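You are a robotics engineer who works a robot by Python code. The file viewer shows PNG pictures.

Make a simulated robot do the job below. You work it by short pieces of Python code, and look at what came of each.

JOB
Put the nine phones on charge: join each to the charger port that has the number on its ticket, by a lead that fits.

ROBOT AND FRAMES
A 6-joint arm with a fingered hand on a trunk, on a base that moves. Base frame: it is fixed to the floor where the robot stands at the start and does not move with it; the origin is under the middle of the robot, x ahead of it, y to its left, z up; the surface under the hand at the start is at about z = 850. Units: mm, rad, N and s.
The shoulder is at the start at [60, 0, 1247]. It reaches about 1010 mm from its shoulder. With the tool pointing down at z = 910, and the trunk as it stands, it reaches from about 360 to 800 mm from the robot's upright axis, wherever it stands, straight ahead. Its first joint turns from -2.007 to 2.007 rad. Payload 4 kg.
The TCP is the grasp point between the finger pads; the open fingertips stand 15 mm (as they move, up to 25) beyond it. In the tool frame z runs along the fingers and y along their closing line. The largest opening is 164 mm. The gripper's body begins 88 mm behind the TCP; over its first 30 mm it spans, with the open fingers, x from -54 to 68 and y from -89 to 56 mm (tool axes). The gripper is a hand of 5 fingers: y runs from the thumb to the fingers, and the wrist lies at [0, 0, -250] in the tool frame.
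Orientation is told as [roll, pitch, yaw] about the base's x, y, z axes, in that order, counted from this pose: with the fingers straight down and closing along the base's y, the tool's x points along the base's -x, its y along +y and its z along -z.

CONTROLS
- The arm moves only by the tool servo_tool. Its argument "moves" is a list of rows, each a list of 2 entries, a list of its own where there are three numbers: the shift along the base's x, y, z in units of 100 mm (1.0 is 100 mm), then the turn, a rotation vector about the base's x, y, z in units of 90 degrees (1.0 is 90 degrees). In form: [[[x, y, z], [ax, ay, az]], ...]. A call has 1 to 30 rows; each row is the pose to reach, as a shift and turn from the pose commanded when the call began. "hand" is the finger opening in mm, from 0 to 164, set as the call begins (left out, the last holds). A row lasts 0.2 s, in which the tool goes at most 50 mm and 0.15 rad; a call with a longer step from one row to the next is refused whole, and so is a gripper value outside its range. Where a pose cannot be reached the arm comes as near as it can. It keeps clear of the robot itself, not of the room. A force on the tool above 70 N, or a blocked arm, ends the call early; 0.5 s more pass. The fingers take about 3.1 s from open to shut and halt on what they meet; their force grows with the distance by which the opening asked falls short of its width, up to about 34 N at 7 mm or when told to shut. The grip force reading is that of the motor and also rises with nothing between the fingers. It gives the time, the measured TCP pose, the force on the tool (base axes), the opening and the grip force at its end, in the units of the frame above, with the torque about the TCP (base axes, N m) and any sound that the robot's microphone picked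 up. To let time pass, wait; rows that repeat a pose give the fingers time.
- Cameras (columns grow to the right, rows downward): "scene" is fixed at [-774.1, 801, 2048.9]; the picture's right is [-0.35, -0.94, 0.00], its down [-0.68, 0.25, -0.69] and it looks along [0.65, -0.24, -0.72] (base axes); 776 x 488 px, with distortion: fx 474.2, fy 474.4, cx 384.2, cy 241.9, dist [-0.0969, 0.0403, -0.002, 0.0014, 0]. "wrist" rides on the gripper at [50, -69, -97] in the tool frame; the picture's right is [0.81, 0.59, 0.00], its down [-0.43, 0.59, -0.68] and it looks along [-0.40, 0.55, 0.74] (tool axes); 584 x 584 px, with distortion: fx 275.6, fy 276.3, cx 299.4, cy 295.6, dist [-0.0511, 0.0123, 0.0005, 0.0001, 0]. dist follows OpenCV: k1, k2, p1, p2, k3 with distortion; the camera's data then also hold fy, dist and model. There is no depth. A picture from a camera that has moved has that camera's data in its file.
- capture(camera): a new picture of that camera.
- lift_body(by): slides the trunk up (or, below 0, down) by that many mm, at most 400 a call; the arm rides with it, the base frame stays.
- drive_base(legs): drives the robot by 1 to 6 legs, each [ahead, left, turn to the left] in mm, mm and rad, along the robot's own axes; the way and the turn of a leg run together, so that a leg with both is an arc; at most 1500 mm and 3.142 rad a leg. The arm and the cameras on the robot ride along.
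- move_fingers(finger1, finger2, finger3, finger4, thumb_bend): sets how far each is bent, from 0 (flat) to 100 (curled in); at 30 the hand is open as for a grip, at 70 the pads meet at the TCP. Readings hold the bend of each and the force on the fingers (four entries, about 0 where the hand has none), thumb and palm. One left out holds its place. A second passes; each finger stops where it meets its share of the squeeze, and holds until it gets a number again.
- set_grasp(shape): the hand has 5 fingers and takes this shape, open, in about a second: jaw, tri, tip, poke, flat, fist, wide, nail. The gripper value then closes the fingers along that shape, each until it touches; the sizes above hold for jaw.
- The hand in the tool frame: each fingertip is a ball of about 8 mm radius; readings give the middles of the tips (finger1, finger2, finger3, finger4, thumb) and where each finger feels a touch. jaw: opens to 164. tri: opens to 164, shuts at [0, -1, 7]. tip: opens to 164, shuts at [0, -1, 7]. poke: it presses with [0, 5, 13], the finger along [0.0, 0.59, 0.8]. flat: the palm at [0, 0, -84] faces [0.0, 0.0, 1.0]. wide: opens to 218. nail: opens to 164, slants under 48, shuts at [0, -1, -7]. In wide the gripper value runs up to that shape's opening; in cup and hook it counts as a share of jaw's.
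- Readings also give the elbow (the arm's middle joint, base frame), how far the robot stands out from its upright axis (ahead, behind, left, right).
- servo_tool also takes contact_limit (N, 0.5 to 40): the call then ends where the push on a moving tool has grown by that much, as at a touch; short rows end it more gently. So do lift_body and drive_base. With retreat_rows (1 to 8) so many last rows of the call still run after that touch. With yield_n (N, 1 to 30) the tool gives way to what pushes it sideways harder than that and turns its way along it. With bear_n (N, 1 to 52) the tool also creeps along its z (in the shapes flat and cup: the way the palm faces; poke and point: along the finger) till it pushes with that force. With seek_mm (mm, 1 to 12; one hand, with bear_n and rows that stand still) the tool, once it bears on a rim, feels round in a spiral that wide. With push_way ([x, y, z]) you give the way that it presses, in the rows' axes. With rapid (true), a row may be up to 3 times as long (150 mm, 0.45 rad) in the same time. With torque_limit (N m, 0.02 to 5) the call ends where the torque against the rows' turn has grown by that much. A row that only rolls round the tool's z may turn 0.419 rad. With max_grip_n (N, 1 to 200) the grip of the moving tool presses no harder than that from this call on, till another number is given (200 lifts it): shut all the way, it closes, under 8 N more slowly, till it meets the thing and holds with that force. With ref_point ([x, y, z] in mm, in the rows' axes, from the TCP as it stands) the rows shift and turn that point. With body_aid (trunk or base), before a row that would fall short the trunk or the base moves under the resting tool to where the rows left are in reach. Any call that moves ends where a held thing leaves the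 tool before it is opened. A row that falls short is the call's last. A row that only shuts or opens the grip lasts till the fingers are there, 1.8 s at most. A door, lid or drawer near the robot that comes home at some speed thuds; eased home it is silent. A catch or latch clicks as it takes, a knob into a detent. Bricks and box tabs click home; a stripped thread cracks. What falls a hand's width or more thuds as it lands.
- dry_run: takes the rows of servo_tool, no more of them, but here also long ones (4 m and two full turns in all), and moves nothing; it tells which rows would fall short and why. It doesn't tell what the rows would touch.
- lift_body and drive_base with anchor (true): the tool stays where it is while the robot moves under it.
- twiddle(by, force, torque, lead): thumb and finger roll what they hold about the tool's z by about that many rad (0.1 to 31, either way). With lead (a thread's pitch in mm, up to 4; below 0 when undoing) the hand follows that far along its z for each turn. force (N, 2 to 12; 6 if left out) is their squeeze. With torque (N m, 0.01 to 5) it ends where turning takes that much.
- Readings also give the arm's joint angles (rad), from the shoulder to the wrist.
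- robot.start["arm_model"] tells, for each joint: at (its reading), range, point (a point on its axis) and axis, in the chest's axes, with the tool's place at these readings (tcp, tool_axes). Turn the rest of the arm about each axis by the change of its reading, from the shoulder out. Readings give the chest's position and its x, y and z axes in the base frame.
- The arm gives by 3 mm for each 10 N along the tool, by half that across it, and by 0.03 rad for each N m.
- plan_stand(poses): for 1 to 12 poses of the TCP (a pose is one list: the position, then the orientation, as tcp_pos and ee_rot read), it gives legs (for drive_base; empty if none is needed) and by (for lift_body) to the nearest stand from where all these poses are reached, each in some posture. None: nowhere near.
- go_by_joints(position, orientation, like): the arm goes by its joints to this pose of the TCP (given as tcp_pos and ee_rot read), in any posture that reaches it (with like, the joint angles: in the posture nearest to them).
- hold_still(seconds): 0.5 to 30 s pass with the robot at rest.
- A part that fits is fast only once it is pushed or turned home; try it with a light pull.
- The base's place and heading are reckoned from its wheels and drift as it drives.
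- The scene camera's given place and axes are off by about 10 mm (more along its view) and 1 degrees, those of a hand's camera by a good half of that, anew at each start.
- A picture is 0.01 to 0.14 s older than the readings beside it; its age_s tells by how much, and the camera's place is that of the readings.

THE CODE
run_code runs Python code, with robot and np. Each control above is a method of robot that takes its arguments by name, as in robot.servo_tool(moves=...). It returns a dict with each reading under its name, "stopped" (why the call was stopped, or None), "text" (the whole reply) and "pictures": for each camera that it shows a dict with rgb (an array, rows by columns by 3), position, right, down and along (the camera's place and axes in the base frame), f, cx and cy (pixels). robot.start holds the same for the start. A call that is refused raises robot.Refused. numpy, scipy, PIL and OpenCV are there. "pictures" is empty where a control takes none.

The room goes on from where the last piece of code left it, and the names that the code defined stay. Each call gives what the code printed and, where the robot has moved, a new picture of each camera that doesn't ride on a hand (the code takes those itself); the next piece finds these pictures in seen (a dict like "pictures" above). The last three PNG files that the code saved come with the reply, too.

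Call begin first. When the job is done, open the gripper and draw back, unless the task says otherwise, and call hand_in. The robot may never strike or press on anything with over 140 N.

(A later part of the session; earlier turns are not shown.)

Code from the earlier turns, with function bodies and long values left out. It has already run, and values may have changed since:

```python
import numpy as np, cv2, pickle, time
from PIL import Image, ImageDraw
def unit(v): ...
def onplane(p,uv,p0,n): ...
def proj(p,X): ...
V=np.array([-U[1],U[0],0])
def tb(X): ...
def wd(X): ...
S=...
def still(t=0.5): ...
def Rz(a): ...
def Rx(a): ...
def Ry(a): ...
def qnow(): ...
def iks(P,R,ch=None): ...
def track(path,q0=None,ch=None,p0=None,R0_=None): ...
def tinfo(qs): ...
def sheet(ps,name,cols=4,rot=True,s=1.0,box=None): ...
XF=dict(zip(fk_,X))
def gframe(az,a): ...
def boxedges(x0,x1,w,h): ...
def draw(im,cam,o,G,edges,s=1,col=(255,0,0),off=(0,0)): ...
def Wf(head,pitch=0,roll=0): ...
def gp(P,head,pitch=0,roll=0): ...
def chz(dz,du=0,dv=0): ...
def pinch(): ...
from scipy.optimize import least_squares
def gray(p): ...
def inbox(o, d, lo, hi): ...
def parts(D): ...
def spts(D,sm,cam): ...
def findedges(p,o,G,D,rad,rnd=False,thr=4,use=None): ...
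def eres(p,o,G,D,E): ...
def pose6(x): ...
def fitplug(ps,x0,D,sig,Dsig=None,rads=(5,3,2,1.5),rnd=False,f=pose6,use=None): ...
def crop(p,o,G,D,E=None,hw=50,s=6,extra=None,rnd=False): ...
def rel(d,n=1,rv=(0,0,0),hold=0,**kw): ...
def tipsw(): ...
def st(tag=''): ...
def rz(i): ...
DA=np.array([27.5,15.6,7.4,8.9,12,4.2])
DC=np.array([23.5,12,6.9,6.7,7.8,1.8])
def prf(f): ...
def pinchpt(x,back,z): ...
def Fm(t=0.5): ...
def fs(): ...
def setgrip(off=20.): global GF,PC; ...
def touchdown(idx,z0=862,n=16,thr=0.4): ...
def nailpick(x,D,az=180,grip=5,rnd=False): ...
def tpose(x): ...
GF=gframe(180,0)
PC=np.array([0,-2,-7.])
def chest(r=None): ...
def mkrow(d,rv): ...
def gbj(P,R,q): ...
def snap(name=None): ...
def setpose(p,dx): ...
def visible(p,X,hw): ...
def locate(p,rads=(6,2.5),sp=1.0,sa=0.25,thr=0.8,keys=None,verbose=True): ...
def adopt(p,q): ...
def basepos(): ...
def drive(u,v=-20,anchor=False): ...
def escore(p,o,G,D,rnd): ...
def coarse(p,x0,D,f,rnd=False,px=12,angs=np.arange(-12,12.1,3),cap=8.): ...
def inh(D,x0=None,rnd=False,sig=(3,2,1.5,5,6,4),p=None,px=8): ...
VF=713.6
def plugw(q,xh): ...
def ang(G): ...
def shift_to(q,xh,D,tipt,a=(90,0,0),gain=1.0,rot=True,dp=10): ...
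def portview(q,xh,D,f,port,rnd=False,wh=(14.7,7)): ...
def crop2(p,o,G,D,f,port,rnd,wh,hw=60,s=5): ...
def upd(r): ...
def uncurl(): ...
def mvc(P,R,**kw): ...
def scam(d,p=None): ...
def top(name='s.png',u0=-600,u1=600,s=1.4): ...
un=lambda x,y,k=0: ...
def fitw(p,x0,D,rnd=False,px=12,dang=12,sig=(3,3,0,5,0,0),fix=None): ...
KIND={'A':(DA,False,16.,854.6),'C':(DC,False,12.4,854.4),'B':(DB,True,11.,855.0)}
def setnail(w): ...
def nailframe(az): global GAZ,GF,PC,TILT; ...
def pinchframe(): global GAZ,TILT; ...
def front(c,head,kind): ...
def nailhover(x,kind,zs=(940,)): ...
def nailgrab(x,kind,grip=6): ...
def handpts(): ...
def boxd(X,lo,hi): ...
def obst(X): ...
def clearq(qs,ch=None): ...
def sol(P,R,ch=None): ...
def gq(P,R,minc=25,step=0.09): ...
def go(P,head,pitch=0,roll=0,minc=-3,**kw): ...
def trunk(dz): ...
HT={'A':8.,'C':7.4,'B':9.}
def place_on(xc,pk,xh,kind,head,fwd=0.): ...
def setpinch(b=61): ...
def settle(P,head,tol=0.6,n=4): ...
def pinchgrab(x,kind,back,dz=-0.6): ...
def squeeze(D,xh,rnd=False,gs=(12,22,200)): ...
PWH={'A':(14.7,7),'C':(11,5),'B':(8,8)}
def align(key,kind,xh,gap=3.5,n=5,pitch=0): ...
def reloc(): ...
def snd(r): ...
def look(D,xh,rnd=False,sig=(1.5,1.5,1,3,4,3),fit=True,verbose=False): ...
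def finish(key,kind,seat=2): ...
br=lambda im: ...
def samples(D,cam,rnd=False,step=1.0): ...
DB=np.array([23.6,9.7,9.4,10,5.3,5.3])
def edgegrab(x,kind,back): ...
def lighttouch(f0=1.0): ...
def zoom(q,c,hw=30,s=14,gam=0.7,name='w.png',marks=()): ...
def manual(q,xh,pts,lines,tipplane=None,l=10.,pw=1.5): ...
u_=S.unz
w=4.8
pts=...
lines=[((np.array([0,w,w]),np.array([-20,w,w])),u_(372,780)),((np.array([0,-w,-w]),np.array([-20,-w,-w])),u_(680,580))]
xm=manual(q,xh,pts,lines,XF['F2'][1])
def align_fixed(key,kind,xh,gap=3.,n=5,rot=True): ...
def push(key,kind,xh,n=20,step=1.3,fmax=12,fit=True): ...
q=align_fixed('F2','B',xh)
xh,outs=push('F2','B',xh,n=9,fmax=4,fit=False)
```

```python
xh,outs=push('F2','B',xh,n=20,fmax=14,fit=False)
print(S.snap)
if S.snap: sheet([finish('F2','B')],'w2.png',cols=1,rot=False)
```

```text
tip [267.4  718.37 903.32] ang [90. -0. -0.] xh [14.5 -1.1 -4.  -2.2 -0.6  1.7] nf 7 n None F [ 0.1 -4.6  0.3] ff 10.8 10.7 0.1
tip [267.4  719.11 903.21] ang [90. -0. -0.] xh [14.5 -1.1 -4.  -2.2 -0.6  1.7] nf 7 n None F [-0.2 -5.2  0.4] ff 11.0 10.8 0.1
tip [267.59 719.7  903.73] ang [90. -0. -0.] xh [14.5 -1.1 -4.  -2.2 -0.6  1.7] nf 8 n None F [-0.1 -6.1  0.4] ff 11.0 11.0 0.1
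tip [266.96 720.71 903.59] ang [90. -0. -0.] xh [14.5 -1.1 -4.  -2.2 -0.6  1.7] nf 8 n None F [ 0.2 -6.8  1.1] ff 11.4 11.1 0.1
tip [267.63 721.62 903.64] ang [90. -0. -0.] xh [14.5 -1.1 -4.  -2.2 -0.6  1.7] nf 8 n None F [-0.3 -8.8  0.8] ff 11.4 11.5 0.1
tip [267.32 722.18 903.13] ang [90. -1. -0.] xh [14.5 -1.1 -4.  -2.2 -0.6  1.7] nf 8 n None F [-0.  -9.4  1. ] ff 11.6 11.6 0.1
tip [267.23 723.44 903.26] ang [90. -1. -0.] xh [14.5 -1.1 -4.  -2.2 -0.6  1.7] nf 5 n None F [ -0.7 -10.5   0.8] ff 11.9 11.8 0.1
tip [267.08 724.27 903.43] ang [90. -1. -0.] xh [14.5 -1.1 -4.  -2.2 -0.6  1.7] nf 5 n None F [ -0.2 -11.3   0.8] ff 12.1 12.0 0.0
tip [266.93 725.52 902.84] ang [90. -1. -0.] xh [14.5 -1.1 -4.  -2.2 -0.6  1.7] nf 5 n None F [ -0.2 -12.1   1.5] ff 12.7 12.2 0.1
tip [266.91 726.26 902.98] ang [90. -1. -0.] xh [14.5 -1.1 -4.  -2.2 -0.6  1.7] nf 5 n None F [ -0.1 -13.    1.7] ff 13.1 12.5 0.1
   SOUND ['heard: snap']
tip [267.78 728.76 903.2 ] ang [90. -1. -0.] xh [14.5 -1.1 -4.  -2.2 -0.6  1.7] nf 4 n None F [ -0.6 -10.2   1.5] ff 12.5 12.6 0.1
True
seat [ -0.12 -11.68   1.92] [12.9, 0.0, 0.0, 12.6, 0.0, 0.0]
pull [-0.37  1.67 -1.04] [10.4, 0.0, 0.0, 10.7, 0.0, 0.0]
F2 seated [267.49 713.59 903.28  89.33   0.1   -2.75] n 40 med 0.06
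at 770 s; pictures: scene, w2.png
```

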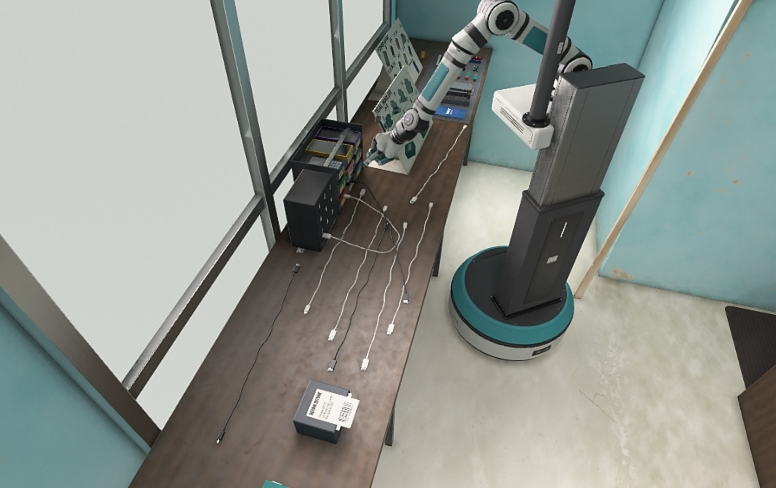

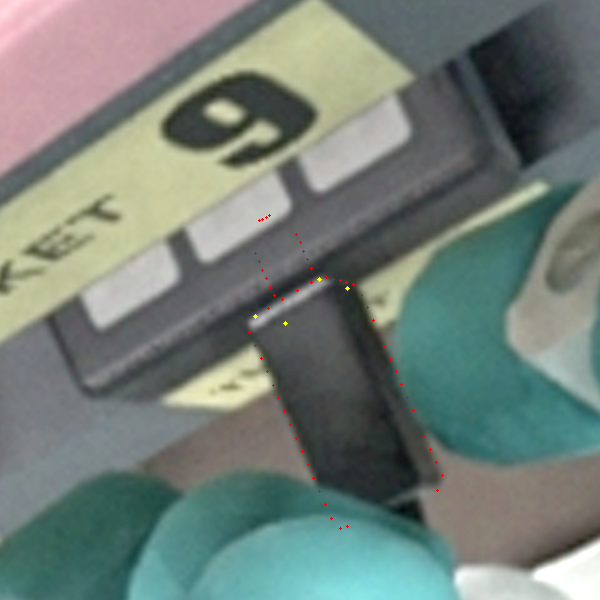

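```python
import inspect
names=['nailframe','nailhover','nailgrab','place_on','setnail','setpinch','pinchgrab','edgegrab','squeeze','align','push','finish','go','gq','gp','drive','reloc','fitw','inh','front','pinchpt','touchdown','look','locate','settle','rel','top','lighttouch','manual','align_fixed','shift_to','zoom','iks','track','gbj','mv','trunk','snap','still','sheet']
top('s.png')
print(S.used); print(KIND); print(DA,DC,DB,HT)
```

```text
nailframe (az)
nailhover (x, kind, zs=(940,))
place_on (xc, pk, xh, kind, head, fwd=0.0)
setnail (w)
setpinch (b=61)
pinchgrab (x, kind, back, dz=-0.6)
edgegrab (x, kind, back)
squeeze (D, xh, rnd=False, gs=(12, 22, 200))
align (key, kind, xh, gap=3.5, n=5, pitch=0)
push (key, kind, xh, n=20, step=1.3, fmax=12, fit=True)
finish (key, kind, seat=2)
go (P, head, pitch=0, roll=0, minc=-3, **kw)
gq (P, R, minc=25, step=0.09)
gp (P, head, pitch=0, roll=0)
drive (u, v=-20, anchor=False)
reloc ()
fitw (p, x0, D, rnd=False, px=12, dang=12, sig=(3, 3, 0, 5, 0, 0), fix=None)
inh (D, x0=None, rnd=False, sig=(3, 2, 1.5, 5, 6, 4), p=None, px=8)
front (c, head, kind)
pinchpt (x, back, z)
touchdown (idx, z0=862, n=16, thr=0.4)
look (D, xh, rnd=False, sig=(1.5, 1.5, 1, 3, 4, 3), fit=True, verbose=False)
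locate (p, rads=(6, 2.5), sp=1.0, sa=0.25, thr=0.8, keys=None, verbose=True)
settle (P, head, tol=0.6, n=4)
rel (d, n=1, rv=(0, 0, 0), hold=0, **kw)
top (name='s.png', u0=-600, u1=600, s=1.4)
lighttouch (f0=1.0)
manual (q, xh, pts, lines, tipplane=None, l=10.0, pw=1.5)
align_fixed (key, kind, xh, gap=3.0, n=5, rot=True)
shift_to (q, xh, D, tipt, a=(90, 0, 0), gain=1.0, rot=True, dp=10)
zoom (q, c, hw=30, s=14, gam=0.7, name='w.png', marks=())
iks (P, R, ch=None)
track (path, q0=None, ch=None, p0=None, R0_=None)
gbj (P, R, q)
mv (p1, R1=None, dp=35, da=0.11, quiet=False, **kw)
trunk (dz)
snap (name=None)
still (t=0.5)
sheet (ps, name, cols=4, rot=True, s=1.0, box=None)
{'P7', 'F2', 'F7'}
{'A': (array([27.5, 15.6,  7.4,  8.9, 12. ,  4.2]), False, 16.0, 854.6), 'C': (array([23.5, 12. ,  6.9,  6.7,  7.8,  1.8]), False, 12.4, 854.4), 'B': (array([23.6 ,  9.7 ,  9.4 , 10.  ,  4.78,  4.78]), True, 10.0, 855.7)}
[27.5 15.6  7.4  8.9 12.   4.2] [23.5 12.   6.9  6.7  7.8  1.8] [23.6   9.7   9.4  10.    4.78  4.78] {'A': 8.0, 'C': 7.4, 'B': 10.0}
at 770 s; pictures: s.png
```

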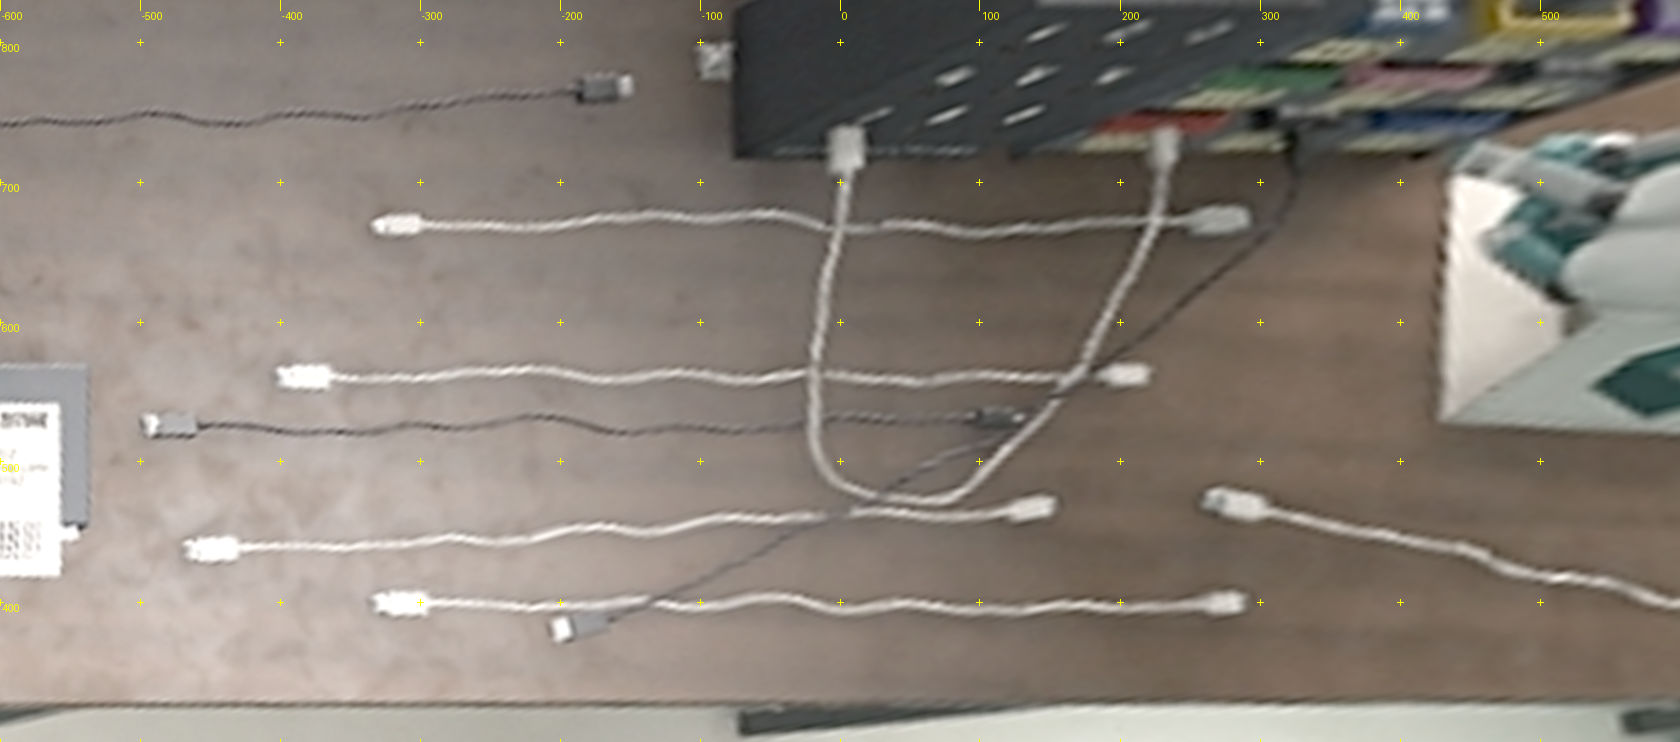

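```python
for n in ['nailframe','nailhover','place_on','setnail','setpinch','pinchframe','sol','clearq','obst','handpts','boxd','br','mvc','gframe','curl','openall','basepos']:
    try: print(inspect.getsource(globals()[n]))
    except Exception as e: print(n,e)
print(qnow(), pinch(), S.r.keys()); print(XF)
```

```text
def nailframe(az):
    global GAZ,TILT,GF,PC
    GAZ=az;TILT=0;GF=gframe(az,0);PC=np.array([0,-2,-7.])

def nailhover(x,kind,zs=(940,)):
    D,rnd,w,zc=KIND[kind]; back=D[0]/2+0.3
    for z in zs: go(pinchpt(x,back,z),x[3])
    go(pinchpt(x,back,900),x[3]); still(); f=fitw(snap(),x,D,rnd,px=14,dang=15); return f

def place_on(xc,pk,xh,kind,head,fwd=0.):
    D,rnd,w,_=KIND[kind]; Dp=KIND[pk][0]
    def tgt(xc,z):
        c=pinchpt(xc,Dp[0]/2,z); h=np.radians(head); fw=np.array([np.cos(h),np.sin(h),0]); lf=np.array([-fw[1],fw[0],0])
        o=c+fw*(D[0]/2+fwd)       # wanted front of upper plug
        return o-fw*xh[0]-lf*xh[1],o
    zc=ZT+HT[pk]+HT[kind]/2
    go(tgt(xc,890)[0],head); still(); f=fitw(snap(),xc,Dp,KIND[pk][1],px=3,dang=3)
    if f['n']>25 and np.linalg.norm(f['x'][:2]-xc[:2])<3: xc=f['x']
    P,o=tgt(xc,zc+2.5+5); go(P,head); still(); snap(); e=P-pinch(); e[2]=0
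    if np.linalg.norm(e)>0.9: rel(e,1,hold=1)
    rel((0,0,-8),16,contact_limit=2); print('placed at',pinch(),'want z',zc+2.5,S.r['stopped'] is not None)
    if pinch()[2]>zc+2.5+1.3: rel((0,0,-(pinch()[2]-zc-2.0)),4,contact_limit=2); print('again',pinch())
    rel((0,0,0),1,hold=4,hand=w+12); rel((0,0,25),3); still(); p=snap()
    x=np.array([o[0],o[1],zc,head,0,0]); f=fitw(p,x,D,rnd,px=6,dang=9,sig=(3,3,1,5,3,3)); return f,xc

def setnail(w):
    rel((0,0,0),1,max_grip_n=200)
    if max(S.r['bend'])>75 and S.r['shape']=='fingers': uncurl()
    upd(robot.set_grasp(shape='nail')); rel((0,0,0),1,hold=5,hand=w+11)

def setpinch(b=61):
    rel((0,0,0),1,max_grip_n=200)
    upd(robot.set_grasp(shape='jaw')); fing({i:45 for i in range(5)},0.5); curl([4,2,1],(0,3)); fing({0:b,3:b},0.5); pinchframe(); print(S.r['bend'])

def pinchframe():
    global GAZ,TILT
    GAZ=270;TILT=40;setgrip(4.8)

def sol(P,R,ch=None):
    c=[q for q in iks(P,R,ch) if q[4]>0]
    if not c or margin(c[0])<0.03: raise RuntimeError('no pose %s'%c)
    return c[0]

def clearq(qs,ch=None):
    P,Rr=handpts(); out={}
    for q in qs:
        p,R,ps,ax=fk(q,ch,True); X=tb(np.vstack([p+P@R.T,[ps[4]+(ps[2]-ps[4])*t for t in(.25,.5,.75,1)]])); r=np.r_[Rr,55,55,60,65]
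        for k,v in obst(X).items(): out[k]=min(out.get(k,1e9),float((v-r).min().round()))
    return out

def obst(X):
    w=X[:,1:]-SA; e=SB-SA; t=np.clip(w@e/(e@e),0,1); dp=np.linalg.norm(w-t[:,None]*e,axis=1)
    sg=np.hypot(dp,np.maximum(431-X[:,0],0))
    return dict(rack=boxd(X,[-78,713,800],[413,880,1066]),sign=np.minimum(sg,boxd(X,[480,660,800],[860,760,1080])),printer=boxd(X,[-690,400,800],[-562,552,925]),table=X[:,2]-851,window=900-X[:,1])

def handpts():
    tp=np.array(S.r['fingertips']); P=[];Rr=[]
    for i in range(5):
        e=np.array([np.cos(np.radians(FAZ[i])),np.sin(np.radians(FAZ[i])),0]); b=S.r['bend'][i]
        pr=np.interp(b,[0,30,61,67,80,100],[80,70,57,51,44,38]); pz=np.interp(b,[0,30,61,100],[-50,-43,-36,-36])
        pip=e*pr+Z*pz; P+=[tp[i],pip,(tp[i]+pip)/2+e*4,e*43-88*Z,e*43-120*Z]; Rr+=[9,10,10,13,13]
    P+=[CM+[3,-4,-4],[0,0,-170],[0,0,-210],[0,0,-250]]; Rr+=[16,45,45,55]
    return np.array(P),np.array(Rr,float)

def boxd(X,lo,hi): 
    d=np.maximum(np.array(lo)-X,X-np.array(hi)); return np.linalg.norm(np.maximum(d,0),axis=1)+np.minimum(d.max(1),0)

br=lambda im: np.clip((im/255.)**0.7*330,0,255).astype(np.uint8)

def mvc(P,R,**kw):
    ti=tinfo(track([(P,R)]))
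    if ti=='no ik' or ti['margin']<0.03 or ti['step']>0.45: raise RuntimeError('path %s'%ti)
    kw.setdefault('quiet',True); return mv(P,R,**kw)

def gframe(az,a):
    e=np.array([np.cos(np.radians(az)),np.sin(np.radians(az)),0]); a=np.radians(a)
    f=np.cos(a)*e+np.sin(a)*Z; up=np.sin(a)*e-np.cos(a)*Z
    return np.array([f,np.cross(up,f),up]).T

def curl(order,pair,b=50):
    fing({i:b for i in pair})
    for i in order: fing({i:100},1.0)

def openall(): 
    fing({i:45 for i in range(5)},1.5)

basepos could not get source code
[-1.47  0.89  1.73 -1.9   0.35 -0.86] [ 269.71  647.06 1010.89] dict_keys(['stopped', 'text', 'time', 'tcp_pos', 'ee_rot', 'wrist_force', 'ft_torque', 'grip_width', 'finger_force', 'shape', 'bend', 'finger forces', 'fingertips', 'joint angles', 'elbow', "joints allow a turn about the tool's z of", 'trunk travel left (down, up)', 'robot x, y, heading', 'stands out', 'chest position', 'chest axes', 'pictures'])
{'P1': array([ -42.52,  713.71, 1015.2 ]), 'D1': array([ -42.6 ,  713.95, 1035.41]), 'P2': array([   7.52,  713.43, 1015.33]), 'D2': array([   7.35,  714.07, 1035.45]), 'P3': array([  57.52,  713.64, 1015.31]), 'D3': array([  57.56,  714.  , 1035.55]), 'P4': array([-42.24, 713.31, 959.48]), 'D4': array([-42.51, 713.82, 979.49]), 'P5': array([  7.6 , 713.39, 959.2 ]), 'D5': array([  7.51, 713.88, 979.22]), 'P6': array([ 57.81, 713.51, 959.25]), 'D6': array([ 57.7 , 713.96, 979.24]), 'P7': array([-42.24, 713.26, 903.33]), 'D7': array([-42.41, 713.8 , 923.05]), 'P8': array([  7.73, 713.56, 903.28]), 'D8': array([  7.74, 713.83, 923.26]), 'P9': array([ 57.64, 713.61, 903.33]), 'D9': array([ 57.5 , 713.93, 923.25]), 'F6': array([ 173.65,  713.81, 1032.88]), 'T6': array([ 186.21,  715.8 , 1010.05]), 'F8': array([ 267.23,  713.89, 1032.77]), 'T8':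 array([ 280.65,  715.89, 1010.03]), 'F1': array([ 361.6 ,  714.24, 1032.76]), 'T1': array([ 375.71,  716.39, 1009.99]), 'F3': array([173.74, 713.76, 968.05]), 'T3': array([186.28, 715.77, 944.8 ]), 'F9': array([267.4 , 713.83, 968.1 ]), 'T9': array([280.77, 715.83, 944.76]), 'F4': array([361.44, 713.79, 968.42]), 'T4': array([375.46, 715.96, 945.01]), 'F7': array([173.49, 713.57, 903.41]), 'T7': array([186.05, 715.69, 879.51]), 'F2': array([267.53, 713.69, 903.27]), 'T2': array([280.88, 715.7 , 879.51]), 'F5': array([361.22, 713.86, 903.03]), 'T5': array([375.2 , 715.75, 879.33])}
at 770 s; pictures: none, as the robot has not moved
```

```python
import time
print(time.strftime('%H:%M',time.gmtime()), basepos())
def chk(path,bu,bv=-20,dz=100):
    b=basepos(); ch=chz(1246+dz-S.r['chest position'][2],bu-b[0],bv-b[1])
    ps=[gp(*a) for a in path]
    c=[q for q in iks(*ps[0],ch) if q[4]>0]
    if not c: return 'no start'
    qs=track(ps[1:],c[0],ch,*ps[0]); ti=tinfo(qs)
    if ti=='no ik': return ti
    cl=clearq(qs[::2],ch); cl.pop('table'); 
    return ti,min(cl.values()),np.round(qs[0],2),np.round(qs[-1],2)
for bu in (-300,-200,-100,0,100,200,300):
    print(bu,chk([((275,400,862),180),((275,400,980),180),((150,500,980),135),((57,620,935),90),((57,695,903),90)],bu))
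```

```text
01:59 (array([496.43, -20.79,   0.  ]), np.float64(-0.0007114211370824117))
Traceback (most recent call last):
  File "code86", line 13, in <module>
    print(bu,chk([((275,400,862),180),((275,400,980),180),((150,500,980),135),((57,620,935),90),((57,695,903),90)],bu))
             ~~~^^^^^^^^^^^^^^^^^^^^^^^^^^^^^^^^^^^^^^^^^^^^^^^^^^^^^^^^^^^^^^^^^^^^^^^^^^^^^^^^^^^^^^^^^^^^^^^^^^^^^^
  File "code86", line 4, in chk
    b=basepos(); ch=chz(1246+dz-S.r['chest position'][2],bu-b[0],bv-b[1])
                    ~~~^^^^^^^^^^^^^^^^^^^^^^^^^^^^^^^^^^^^^^^^^^^^^^^^^^
  File "code17", line 8, in chz
    c,C=chest(); return c+wd([du,dv,dz]),C
                          ~~^^^^^^^^^^^^
ValueError: setting an array element with a sequence. The requested array has an inhomogeneous shape after 1 dimensions. The detected shape was (3,) + inhomogeneous part.
at 770 s; pictures: none, as the robot has not moved
```

```python
def chk(path,bu,bv=-20,dz=100):
    b=basepos()[0]; ch=chz(1246+dz-S.r['chest position'][2],bu-b[0],bv-b[1])
    ps=[gp(*a) for a in path]
    c=[q for q in iks(*ps[0],ch) if q[4]>0]
    if not c: return 'no start'
    qs=track(ps[1:],c[0],ch,*ps[0]); ti=tinfo(qs)
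    if ti=='no ik': return ti
    cl=clearq(qs[::2],ch); cl.pop('table'); 
    return ti,min(cl.values()),np.round(qs[0],2),np.round(qs[-1],2)
for bu in (-300,-200,-100,0,100,200,300):
    print(bu,chk([((275,400,862),180),((275,400,980),180),((150,500,980),135),((57,620,935),90),((57,695,903),90)],bu))
pinchframe(); print(GF,PC)
```

```text
-300 no start
-200 no start
-100 ({'margin': 0.09, 'step': 0.13, 'end': array([-0.72,  1.14,  1.61,  2.7 ,  0.33,  0.26])}, 26.0, array([-0.03,  1.45,  1.04,  0.42,  1.27,  0.4 ]), array([-0.72,  1.14,  1.61,  2.7 ,  0.33,  0.26]))
0 ({'margin': -0.23, 'step': 0.13, 'end': array([-0.92,  1.13,  1.66,  3.09,  0.34,  0.03])}, 26.0, array([-0.14,  1.3 ,  1.41,  0.54,  1.05,  0.34]), array([-0.92,  1.13,  1.66,  3.09,  0.34,  0.03]))
100 ({'margin': -0.6, 'step': 0.13, 'end': array([-1.11,  1.14,  1.63,  3.47,  0.34, -0.18])}, 26.0, array([-0.28,  1.21,  1.66,  0.71,  0.89,  0.28]), array([-1.11,  1.14,  1.63,  3.47,  0.34, -0.18]))
200 ({'margin': -1.04, 'step': 0.15, 'end': array([-1.29,  1.17,  1.54,  3.9 ,  0.32, -0.46])}, 26.0, array([-0.46,  1.16,  1.84,  0.96,  0.77,  0.18]), array([-1.29,  1.17,  1.54,  3.9 ,  0.32, -0.46]))
300 ({'margin': -1.57, 'step': 0.17, 'end': array([-1.45,  1.24,  1.37,  4.43,  0.33, -0.87])}, 26.0, array([-0.69,  1.14,  1.94,  1.25,  0.72,  0.08]), array([-1.45,  1.24,  1.37,  4.43,  0.33, -0.87]))
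[[-0.   -1.   -0.  ]
 [-0.77  0.   -0.64]
 [ 0.64  0.   -0.77]] [-0.  -4.8  7. ]
at 770 s; pictures: none, as the robot has not moved
```

```python
for bu in (-170,-150,-130):
    print(bu,chk([((275,400,862),180),((275,400,980),180),((150,500,980),135),((57,620,935),90),((57,695,903),90)],bu))
go((270,570,1050),90); print(qnow())
for bu in (-130,):
    b=basepos()[0]; ch=chz(0,bu-b[0],0); print(iks(*gp((57,600,1000),90),ch))
```

```text
-170 ({'margin': -0.1, 'step': 0.14, 'end': array([-0.6 ,  1.17,  1.54,  2.38,  0.32,  0.47])}, 26.0, array([0.03, 1.67, 0.57, 0.37, 1.52, 0.46]), array([-0.6 ,  1.17,  1.54,  2.38,  0.32,  0.47]))
-150 ({'margin': -0.03, 'step': 0.13, 'end': array([-0.63,  1.16,  1.56,  2.48,  0.33,  0.4 ])}, 26.0, array([0.02, 1.58, 0.75, 0.38, 1.43, 0.43]), array([-0.63,  1.16,  1.56,  2.48,  0.33,  0.4 ]))
-130 ({'margin': 0.02, 'step': 0.13, 'end': array([-0.67,  1.15,  1.59,  2.57,  0.33,  0.34])}, 26.0, array([-0.  ,  1.52,  0.88,  0.4 ,  1.36,  0.42]), array([-0.67,  1.15,  1.59,  2.57,  0.33,  0.34]))
[-1.55  0.69  1.99 -1.92  0.41 -0.71]
[array([-0.61,  0.79,  2.03,  2.58,  0.41,  0.27]), array([-0.61,  0.79,  2.03, -0.56, -0.41, -2.87])]
at 771 s; pictures: scene
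```

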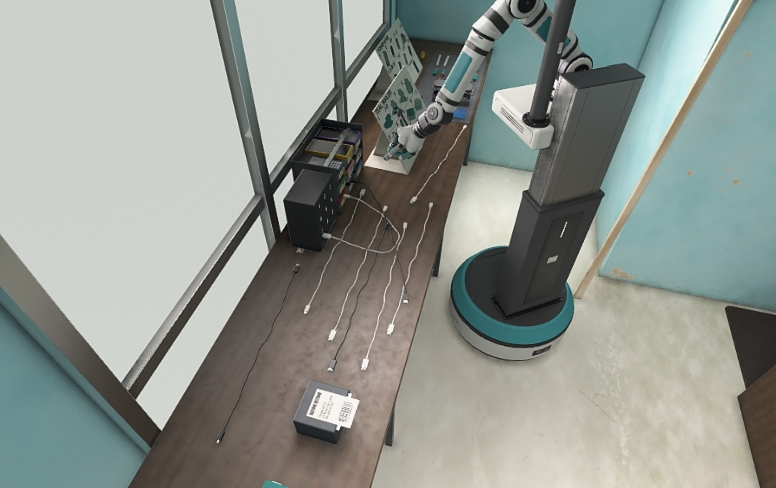

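```python
drive(-110); print(basepos(),pinch())
gq(*gp((120,600,1000),90)); reloc(); go((120,650,980),90); reloc(); print(basepos(),qnow())
go((150,560,1050),90)
sheet([S.last],'w.png',cols=1)
```

```text
base (array([-111.52,  -25.51,    0.  ]), np.float64(-0.008711421137082412)) None
(array([-111.52,  -25.51,    0.  ]), np.float64(-0.008711421137082412)) [-334.79  570.41 1050.41]
loc ['P1', 'P2', 'D3', 'P4', 'D4', 'P5', 'D5', 'P6', 'D6', 'D7', 'P8', 'D8', 'P9', 'D9', 'F3'] d [0.34 1.56 0.17] [-0.17 -0.11  0.07] res 1.4
frame corr [0.44 3.49 0.  ] 1.12
loc ['P2', 'P4', 'D4', 'P5', 'D5', 'P6', 'D6', 'D7', 'P8', 'D8', 'P9', 'D9', 'F3', 'T3'] d [-0.52  0.56 -0.82] [-0.13 -0.19  0.1 ] res 0.9
frame corr [1.04 3.84 0.  ] 1.22
(array([-109.75,  -24.08,    0.  ]), np.float64(-0.005692535596074511)) [-0.57  0.91  1.82  2.38  0.34  0.45]
at 796 s; pictures: scene, w.png
```

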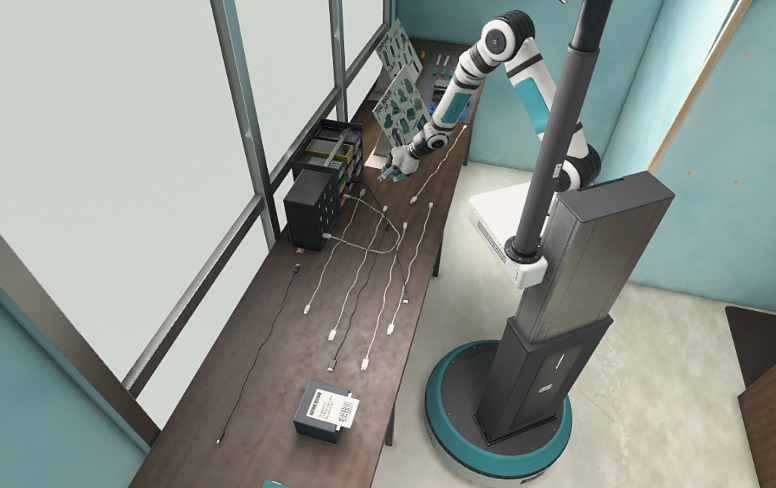

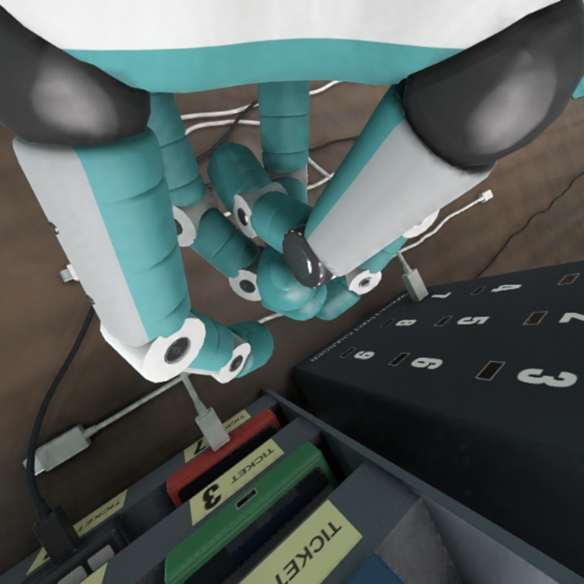

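```python
setnail(16.); nailframe(0)
gq(*gp((275,420,1000),180))
xc=front((269,400),0,'C'); go((272,400,900),180); still(); f1=fitw(snap(),xc,DC,px=14,dang=15); xc=f1['x']
x=front((283,468),168,'A'); f=nailhover(x,'A',zs=(920,)); x=f['x']
sheet([f1['im'],f['im']],'w.png',cols=2,rot=False); sheet([S.last],'w2.png',cols=1)
```

```text
fit [276.84 400.35 854.4    3.47   0.     0.  ] n 62 med 0.14 sc 0.76
fit [265.36 470.59 854.6  168.99   0.     0.  ] n 75 med 0.08 sc 0.84
at 822 s; pictures: scene, w.png, w2.png
```

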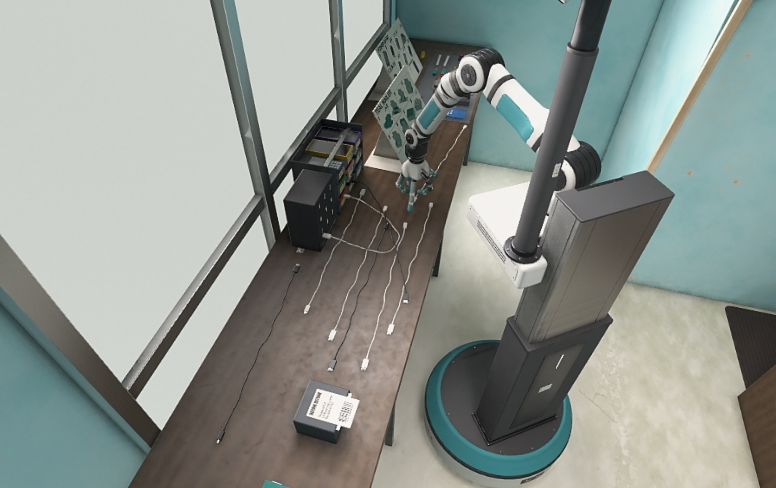

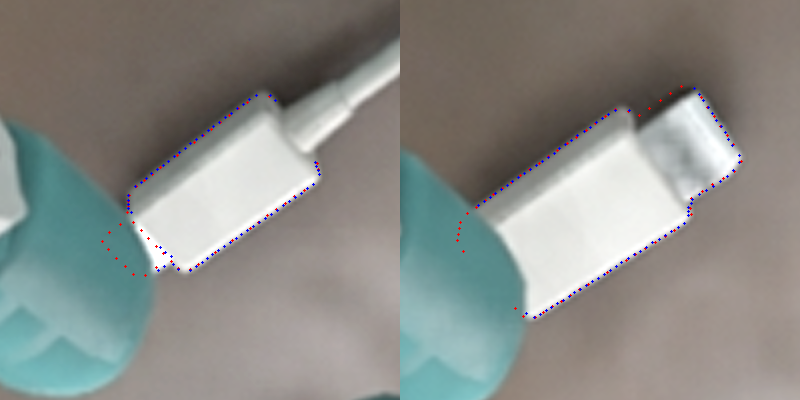

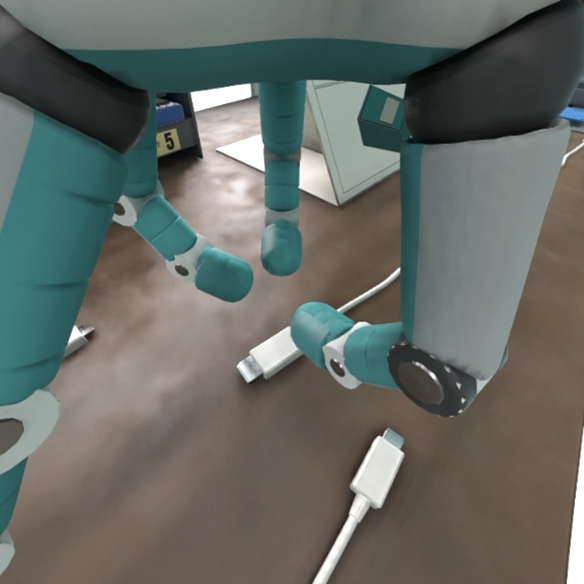

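```python
xh,ims=nailgrab(x,'A')
f,xc=place_on(xc,'C',xh,'A',181); x=f['x']
sheet([cv2.resize(i,(400,400)) for i in ims+[f['im']]],'w.png',cols=3,rot=False)
```

```text
fit [265.46 471.62 854.6  168.93   0.     0.  ] n 66 med 0.12 sc 0.71
down [279.08 468.99 857.29] [0.0, 0.1, 0.2, 0.0, 1.5, 0.1]
grip 16.0 [3.0, 2.8, 2.9, 3.1, 5.5, 0.1]
up 16.0 [0.0, 3.1, 3.1, 0.0, 6.3, 0.0] None
x [13.56 -0.68 -3.24  0.79  2.23 -2.14] sd [0.17 0.4  0.58 0.59 0.86 2.03] n 47 med 0.14
fit [277.03 399.92 854.4    3.63   0.     0.  ] n 35 med 0.09 sc 0.44
placed at [265.33 399.99 864.21] want z 864.6 True
fit [251.74 400.26 861.92 180.78   1.28  -1.21] n 70 med 0.09 sc 0.60
at 840 s; pictures: scene, w.png
```

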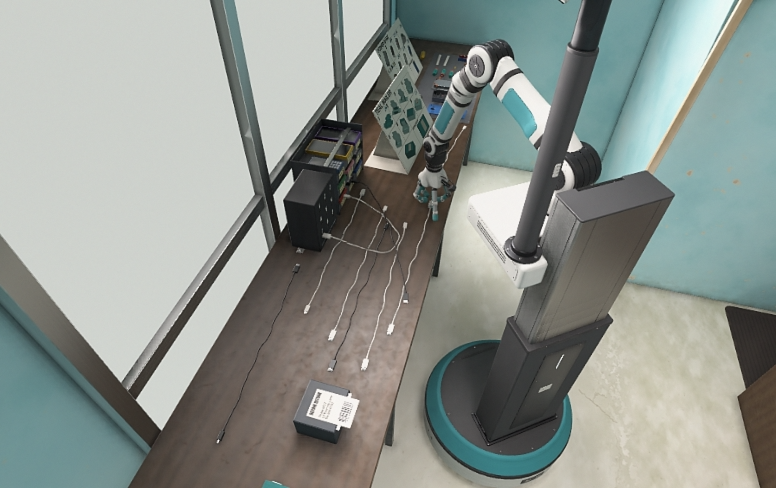

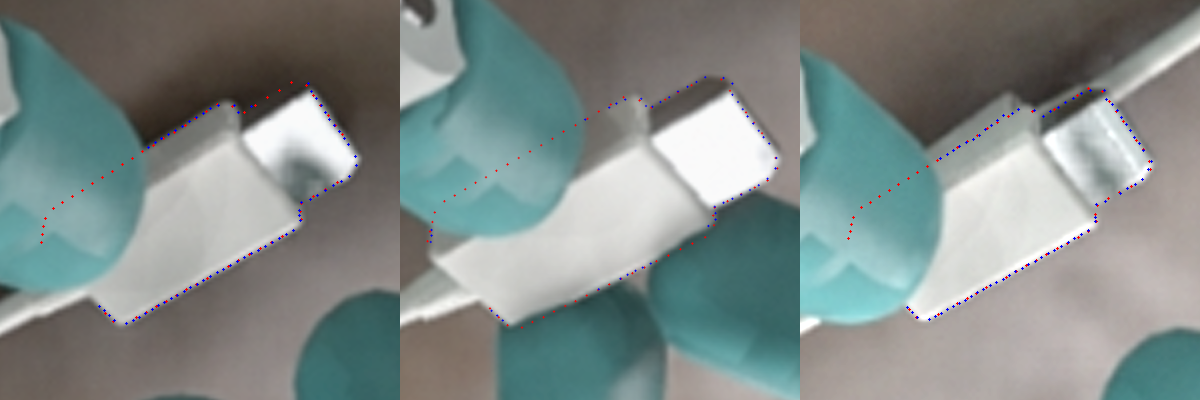

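```python
rel((0,0,90),3); setpinch()
gq(*gp(pinchpt(x,18,950),x[3])); print(qnow())
go(pinchpt(x,18,900),x[3]); still(); f=fitw(snap(),x,DA,px=8,dang=6); x=f['x']
xh,ims=pinchgrab(x,'A',18)
f2_=squeeze(DA,xh); xh=f2_['x']
sheet([cv2.resize(i,(400,400)) for i in [f['im']]+ims+[f2_['im']]],'w.png',cols=4,rot=False)
```

```text
[61.0, 80.0, 90.0, 61.0, 100.0]
[-0.03  1.21  1.24  0.41  1.3   0.4 ]
fit [252.53 400.58 861.92 180.37   1.28  -1.21] n 82 med 0.15 sc 0.76
fit [252.17 399.99 861.92 180.45   1.28  -1.21] n 74 med 0.15 sc 0.76
err [-0.15  0.04 -0.04] [0.0, 0.0, 0.0, 0.1, 0.0, 0.1]
closed pinch [269.85 401.07 862.18] F [0.14 0.31 0.9 ] ff [1.5, 0.0, 0.0, 1.4, 0.1, 0.0] bend [66.0, 79.0, 89.0, 66.0, 100.0] stop None 
lift pinch [270.3  401.28 868.88] F [-0.1   0.29  0.16] ff [1.3, 0.1, 0.0, 1.3, 0.0, 0.0] bend [66.0, 79.0, 89.0, 66.0, 100.0] stop None 
x [18.24 -0.8  -0.74 -0.26  1.85  1.08] sd [0.3  0.33 0.75 0.6  1.31 2.6 ] n 57 med 0.06
[9.1, 0.0, 0.0, 9.2, 0.0, 0.0] [13.08  2.78  5.7 ] [13.81 -2.8   5.9 ] [[8.2, -1.5, 6.0], None, None, [-8.3, -0.6, 6.2], None]
x [14.68 -0.4  -2.24 -0.72 -0.83  1.27] sd [0.35 0.43 0.95 0.76 1.36 2.6 ] n 50 med 0.11
at 880 s; pictures: scene, w.png
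```

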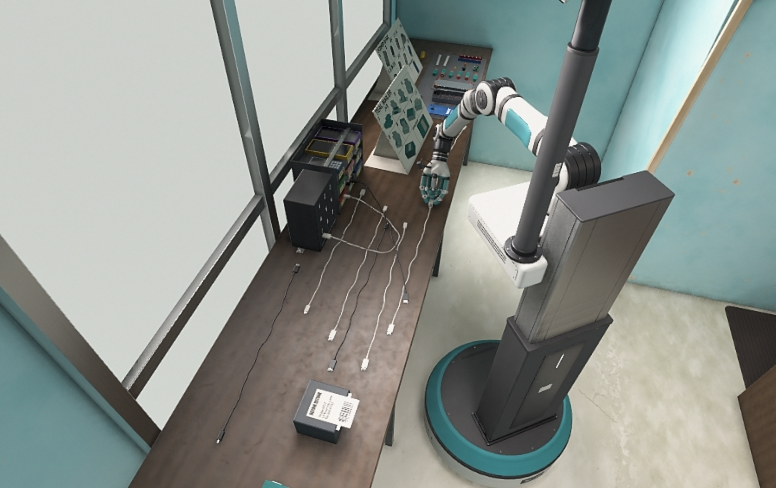

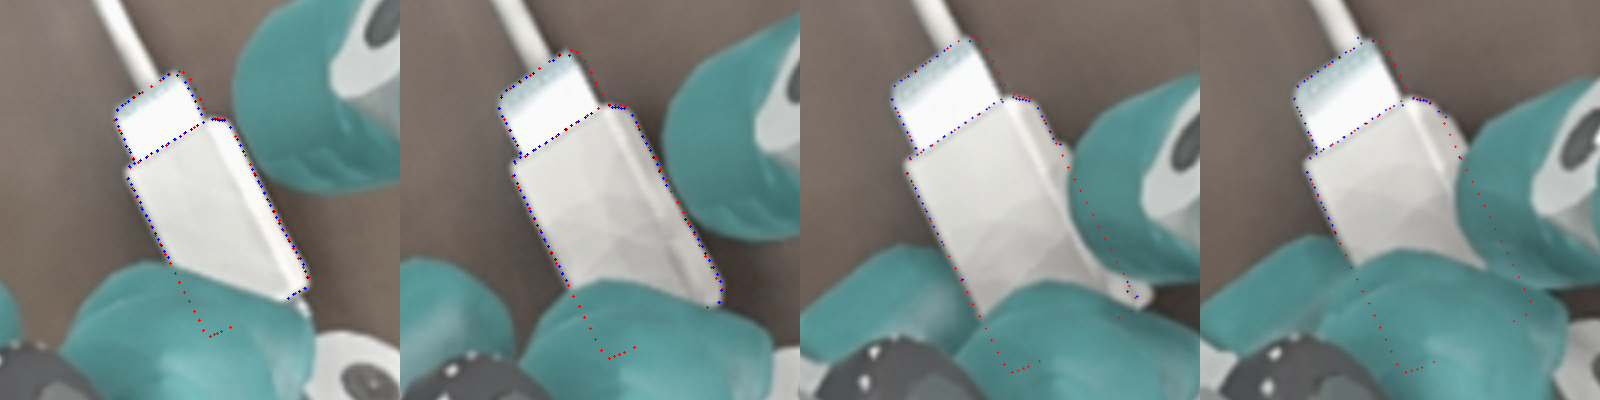

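```python
go((270,401,1000),180); go((130,440,1010),160); go((70,540,990),115); go((57.6,620,935),90); reloc(); go((57.6,665,905),90); reloc(); f=inh(DA,xh); xh=f['x']
q,xh,im=align('P9','A',xh)
sheet([im],'w.png',cols=1,rot=False)
```

```text
loc ['P4', 'P5', 'D5', 'D7', 'P8', 'D8', 'P9', 'D9'] d [ 0.96 -0.09  0.57] [-0.1   0.01  0.12] res 0.5
frame corr [3.27 3.63 0.  ] 1.34
loc ['D7', 'P8', 'D8', 'P9', 'D9'] d [ 0.2  -0.16  0.37] [-0.09 -0.03 -0.23] res 1.0
frame corr [0.84 3.7  0.  ] 1.11
x [15.17 -0.08 -1.57 -0.3   0.21 -0.71] sd [0.27 0.29 0.72 0.82 1.52 2.77] n 53 med 0.05
loc ['D7', 'P8', 'D8', 'P9', 'D9'] d [-0.39  0.47 -0.78] [-0.03 -0.04 -0.02] res 1.1
tip [ 57.73 688.63 904.19] ang [90.  1. -2.] xh [15.2 -0.1 -1.6 -0.5  0.5 -1.6] nf 5 n 59 F [ 0.2 -0.3 -0.2] ff 8.9 9.0 0.1
tip [ 58.26 700.22 902.46] ang [90. -0.  0.] xh [15.2 -0.  -1.7 -0.3  0.2 -1.3] nf 6 n 53 F [ 0.   0.2 -0.4] ff 8.9 8.9 0.1
tip [ 57.06 710.64 904.24] ang [89. -0.  0.] xh [15.2 -0.  -1.7 -0.6  0.7 -1.5] nf 6 n 55 F [-0.1 -0.2  0.4] ff 9.0 9.0 0.1
tip [ 57.84 710.11 902.76] ang [89.  0. -1.] xh [15.3  0.  -1.8 -0.7  1.  -2.3] nf 7 n 53 F [-0.1  0.3  0.6] ff 9.0 8.9 0.1
tip [ 57.41 710.2  903.43] ang [89.  0. -1.] xh [15.3  0.  -1.8 -0.7  0.9 -2.2] nf 7 n 55 F [-0.1 -0.3 -0.1] ff 9.0 9.1 0.1
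at 894 s; pictures: scene, w.png
```

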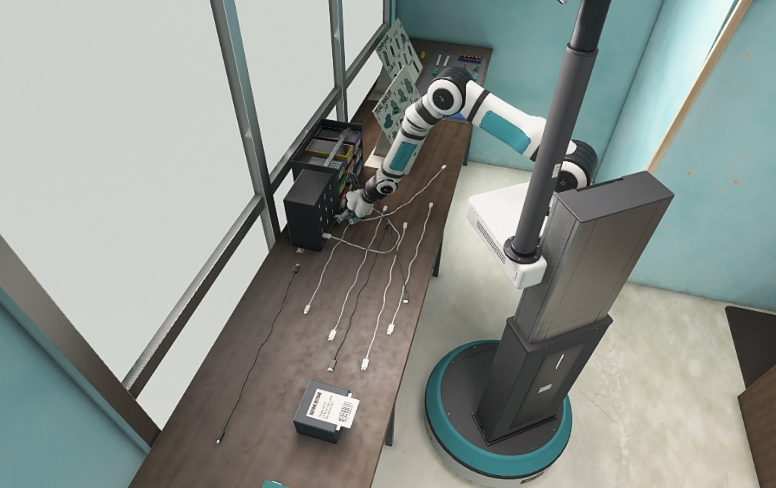

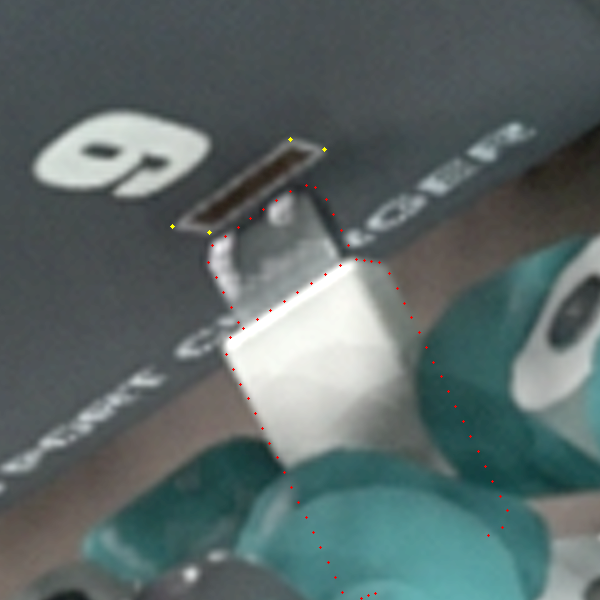

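```python
xh,outs=push('P9','A',xh,n=25,fmax=14)
print(S.snap)
if S.snap: sheet([finish('P9','A')],'w2.png',cols=1,rot=False); top()
else: sheet(outs[-4:],'w2.png',cols=4,rot=False)
```

```text
tip [ 57.65 711.73 903.18] ang [89.  1. -2.] xh [15.3  0.1 -1.8 -1.1  2.  -3. ] nf 6 n 55 F [ 0.3 -0.2 -0.2] ff 8.9 8.9 0.1
tip [ 57.41 712.75 903.52] ang [89.  2. -2.] xh [15.3  0.  -1.7 -1.   2.5 -3.1] nf 6 n 40 F [ 0.1  0.4 -0.2] ff 9.0 9.0 0.1
tip [ 58.08 713.79 903.53] ang [89. -0. -2.] xh [15.1 -0.4 -1.9 -1.6  0.8 -3.6] nf 6 n 41 F [ 0.5 -0.6 -0.5] ff 9.3 9.0 0.1
tip [ 57.93 714.41 903.01] ang [89. -0. -2.] xh [14.7 -0.1 -2.  -1.2  0.4 -3.4] nf 6 n 41 F [ 0.3 -1.2 -0.3] ff 9.3 9.2 0.1
tip [ 57.82 714.94 902.83] ang [89.  1. -3.] xh [14.4  0.2 -2.1 -0.7  1.5 -4.1] nf 6 n 37 F [-0.2 -1.9 -0.3] ff 9.3 9.3 0.1
tip [ 57.94 715.4  903.05] ang [88.  1. -3.] xh [13.9 -0.1 -2.4 -1.7  1.4 -4.7] nf 6 n 36 F [-0.3 -3.2 -0.1] ff 9.6 9.4 0.1
tip [ 57.62 716.08 902.54] ang [89.  1. -3.] xh [13.3  0.2 -2.3 -0.9  2.2 -4.5] nf 6 n 36 F [-0.2 -4.1  0. ] ff 9.6 9.5 0.1
tip [ 57.92 716.06 902.99] ang [89.  0. -3.] xh [12.6 -0.  -2.2 -1.   1.1 -4.5] nf 6 n 36 F [ 0.1 -5.  -0.1] ff 9.8 9.7 0.0
tip [ 57.97 716.26 902.78] ang [89.  1. -4.] xh [12.   0.2 -2.3 -1.3  2.  -5.5] nf 6 n 36 F [ 0.1 -5.5 -0.2] ff 9.9 10.0 0.1
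tip [ 57.77 717.01 903.1 ] ang [89.  2. -3.] xh [11.7  0.1 -2.3 -0.7  2.5 -4.8] nf 6 n 35 F [ 0.4 -6.3  0.4] ff 10.1 10.0 0.1
tip [ 57.73 717.29 902.85] ang [89.  2. -3.] xh [11.1  0.1 -2.2 -1.   3.4 -4.9] nf 6 n 37 F [ 0.  -7.3 -0.2] ff 10.2 10.1 0.0
tip [ 57.69 717.74 903.01] ang [89.  4. -4.] xh [10.5  0.2 -2.2 -0.7  4.8 -5.1] nf 6 n 31 F [-0.  -7.7  0.1] ff 10.3 10.3 0.1
tip [ 57.5  717.83 902.35] ang [90.  2. -3.] xh [ 9.9  0.5 -2.4 -0.1  3.4 -5. ] nf 5 n 30 F [-0.6 -9.1 -0.3] ff 10.3 10.6 0.0
tip [ 57.29 718.21 902.2 ] ang [90.  4. -3.] xh [ 9.2  0.4 -2.5 -0.7  4.9 -4.9] nf 5 n 29 F [ -0.1 -10.1  -0.1] ff 11.0 10.5 0.1
tip [ 57.45 718.82 902.44] ang [89.  5. -3.] xh [ 8.7  0.4 -2.4 -1.   5.9 -4.7] nf 5 n 30 F [-0.1 -9.9 -0. ] ff 10.9 10.8 0.1
tip [ 57.53 718.81 902.83] ang [90.  6. -3.] xh [ 8.1  0.3 -2.4 -0.7  6.5 -4.6] nf 4 n 24 F [  0.2 -10.8   0.1] ff 11.1 10.8 0.1
tip [ 57.55 718.79 902.78] ang [90.  5. -3.] xh [ 7.1  0.5 -2.4 -0.7  6.  -4.6] nf 4 n 20 F [ -0.6 -11.6   0. ] ff 11.1 11.2 0.1
tip [ 57.6  718.88 902.88] ang [90.  5. -3.] xh [ 6.   0.6 -2.4 -0.6  6.1 -4.6] nf 4 n 15 F [ -0.6 -11.8   0.2] ff 11.2 11.4 0.1
tip [ 57.27 719.1  903.13] ang [92.  7. -3.] xh [ 4.6  0.7 -2.5  1.3  7.6 -5. ] nf 4 n 24 F [ -0.  -12.5   0.8] ff 11.5 11.2 0.1
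tip [ 57.2  719.21 903.14] ang [93.  7. -3.] xh [ 4.3  0.7 -2.7  2.5  8.3 -5. ] nf 4 n 26 F [ -0.3 -12.3   0.5] ff 11.3 11.5 0.1
   SOUND ['heard: snap']
tip [ 57.39 722.79 902.59] ang [90.  4. -3.] xh [ 5.3  0.8 -2.7 -0.3  5.3 -5. ] nf 4 n 24 F [ -0.8 -10.4   0.2] ff 11.2 11.4 0.0
True
seat [ -0.83 -11.72   0.46] [11.2, 0.1, 0.0, 11.8, 0.0, 0.1]
pull [ 0.63  1.78 -1.42] [10.2, 0.1, 0.0, 9.6, 0.0, 0.0]
P9 seated [ 57.67 713.7  903.38  90.58  -1.    -0.54] n 61 med 0.06
at 934 s; pictures: scene, w2.png, s.png
```

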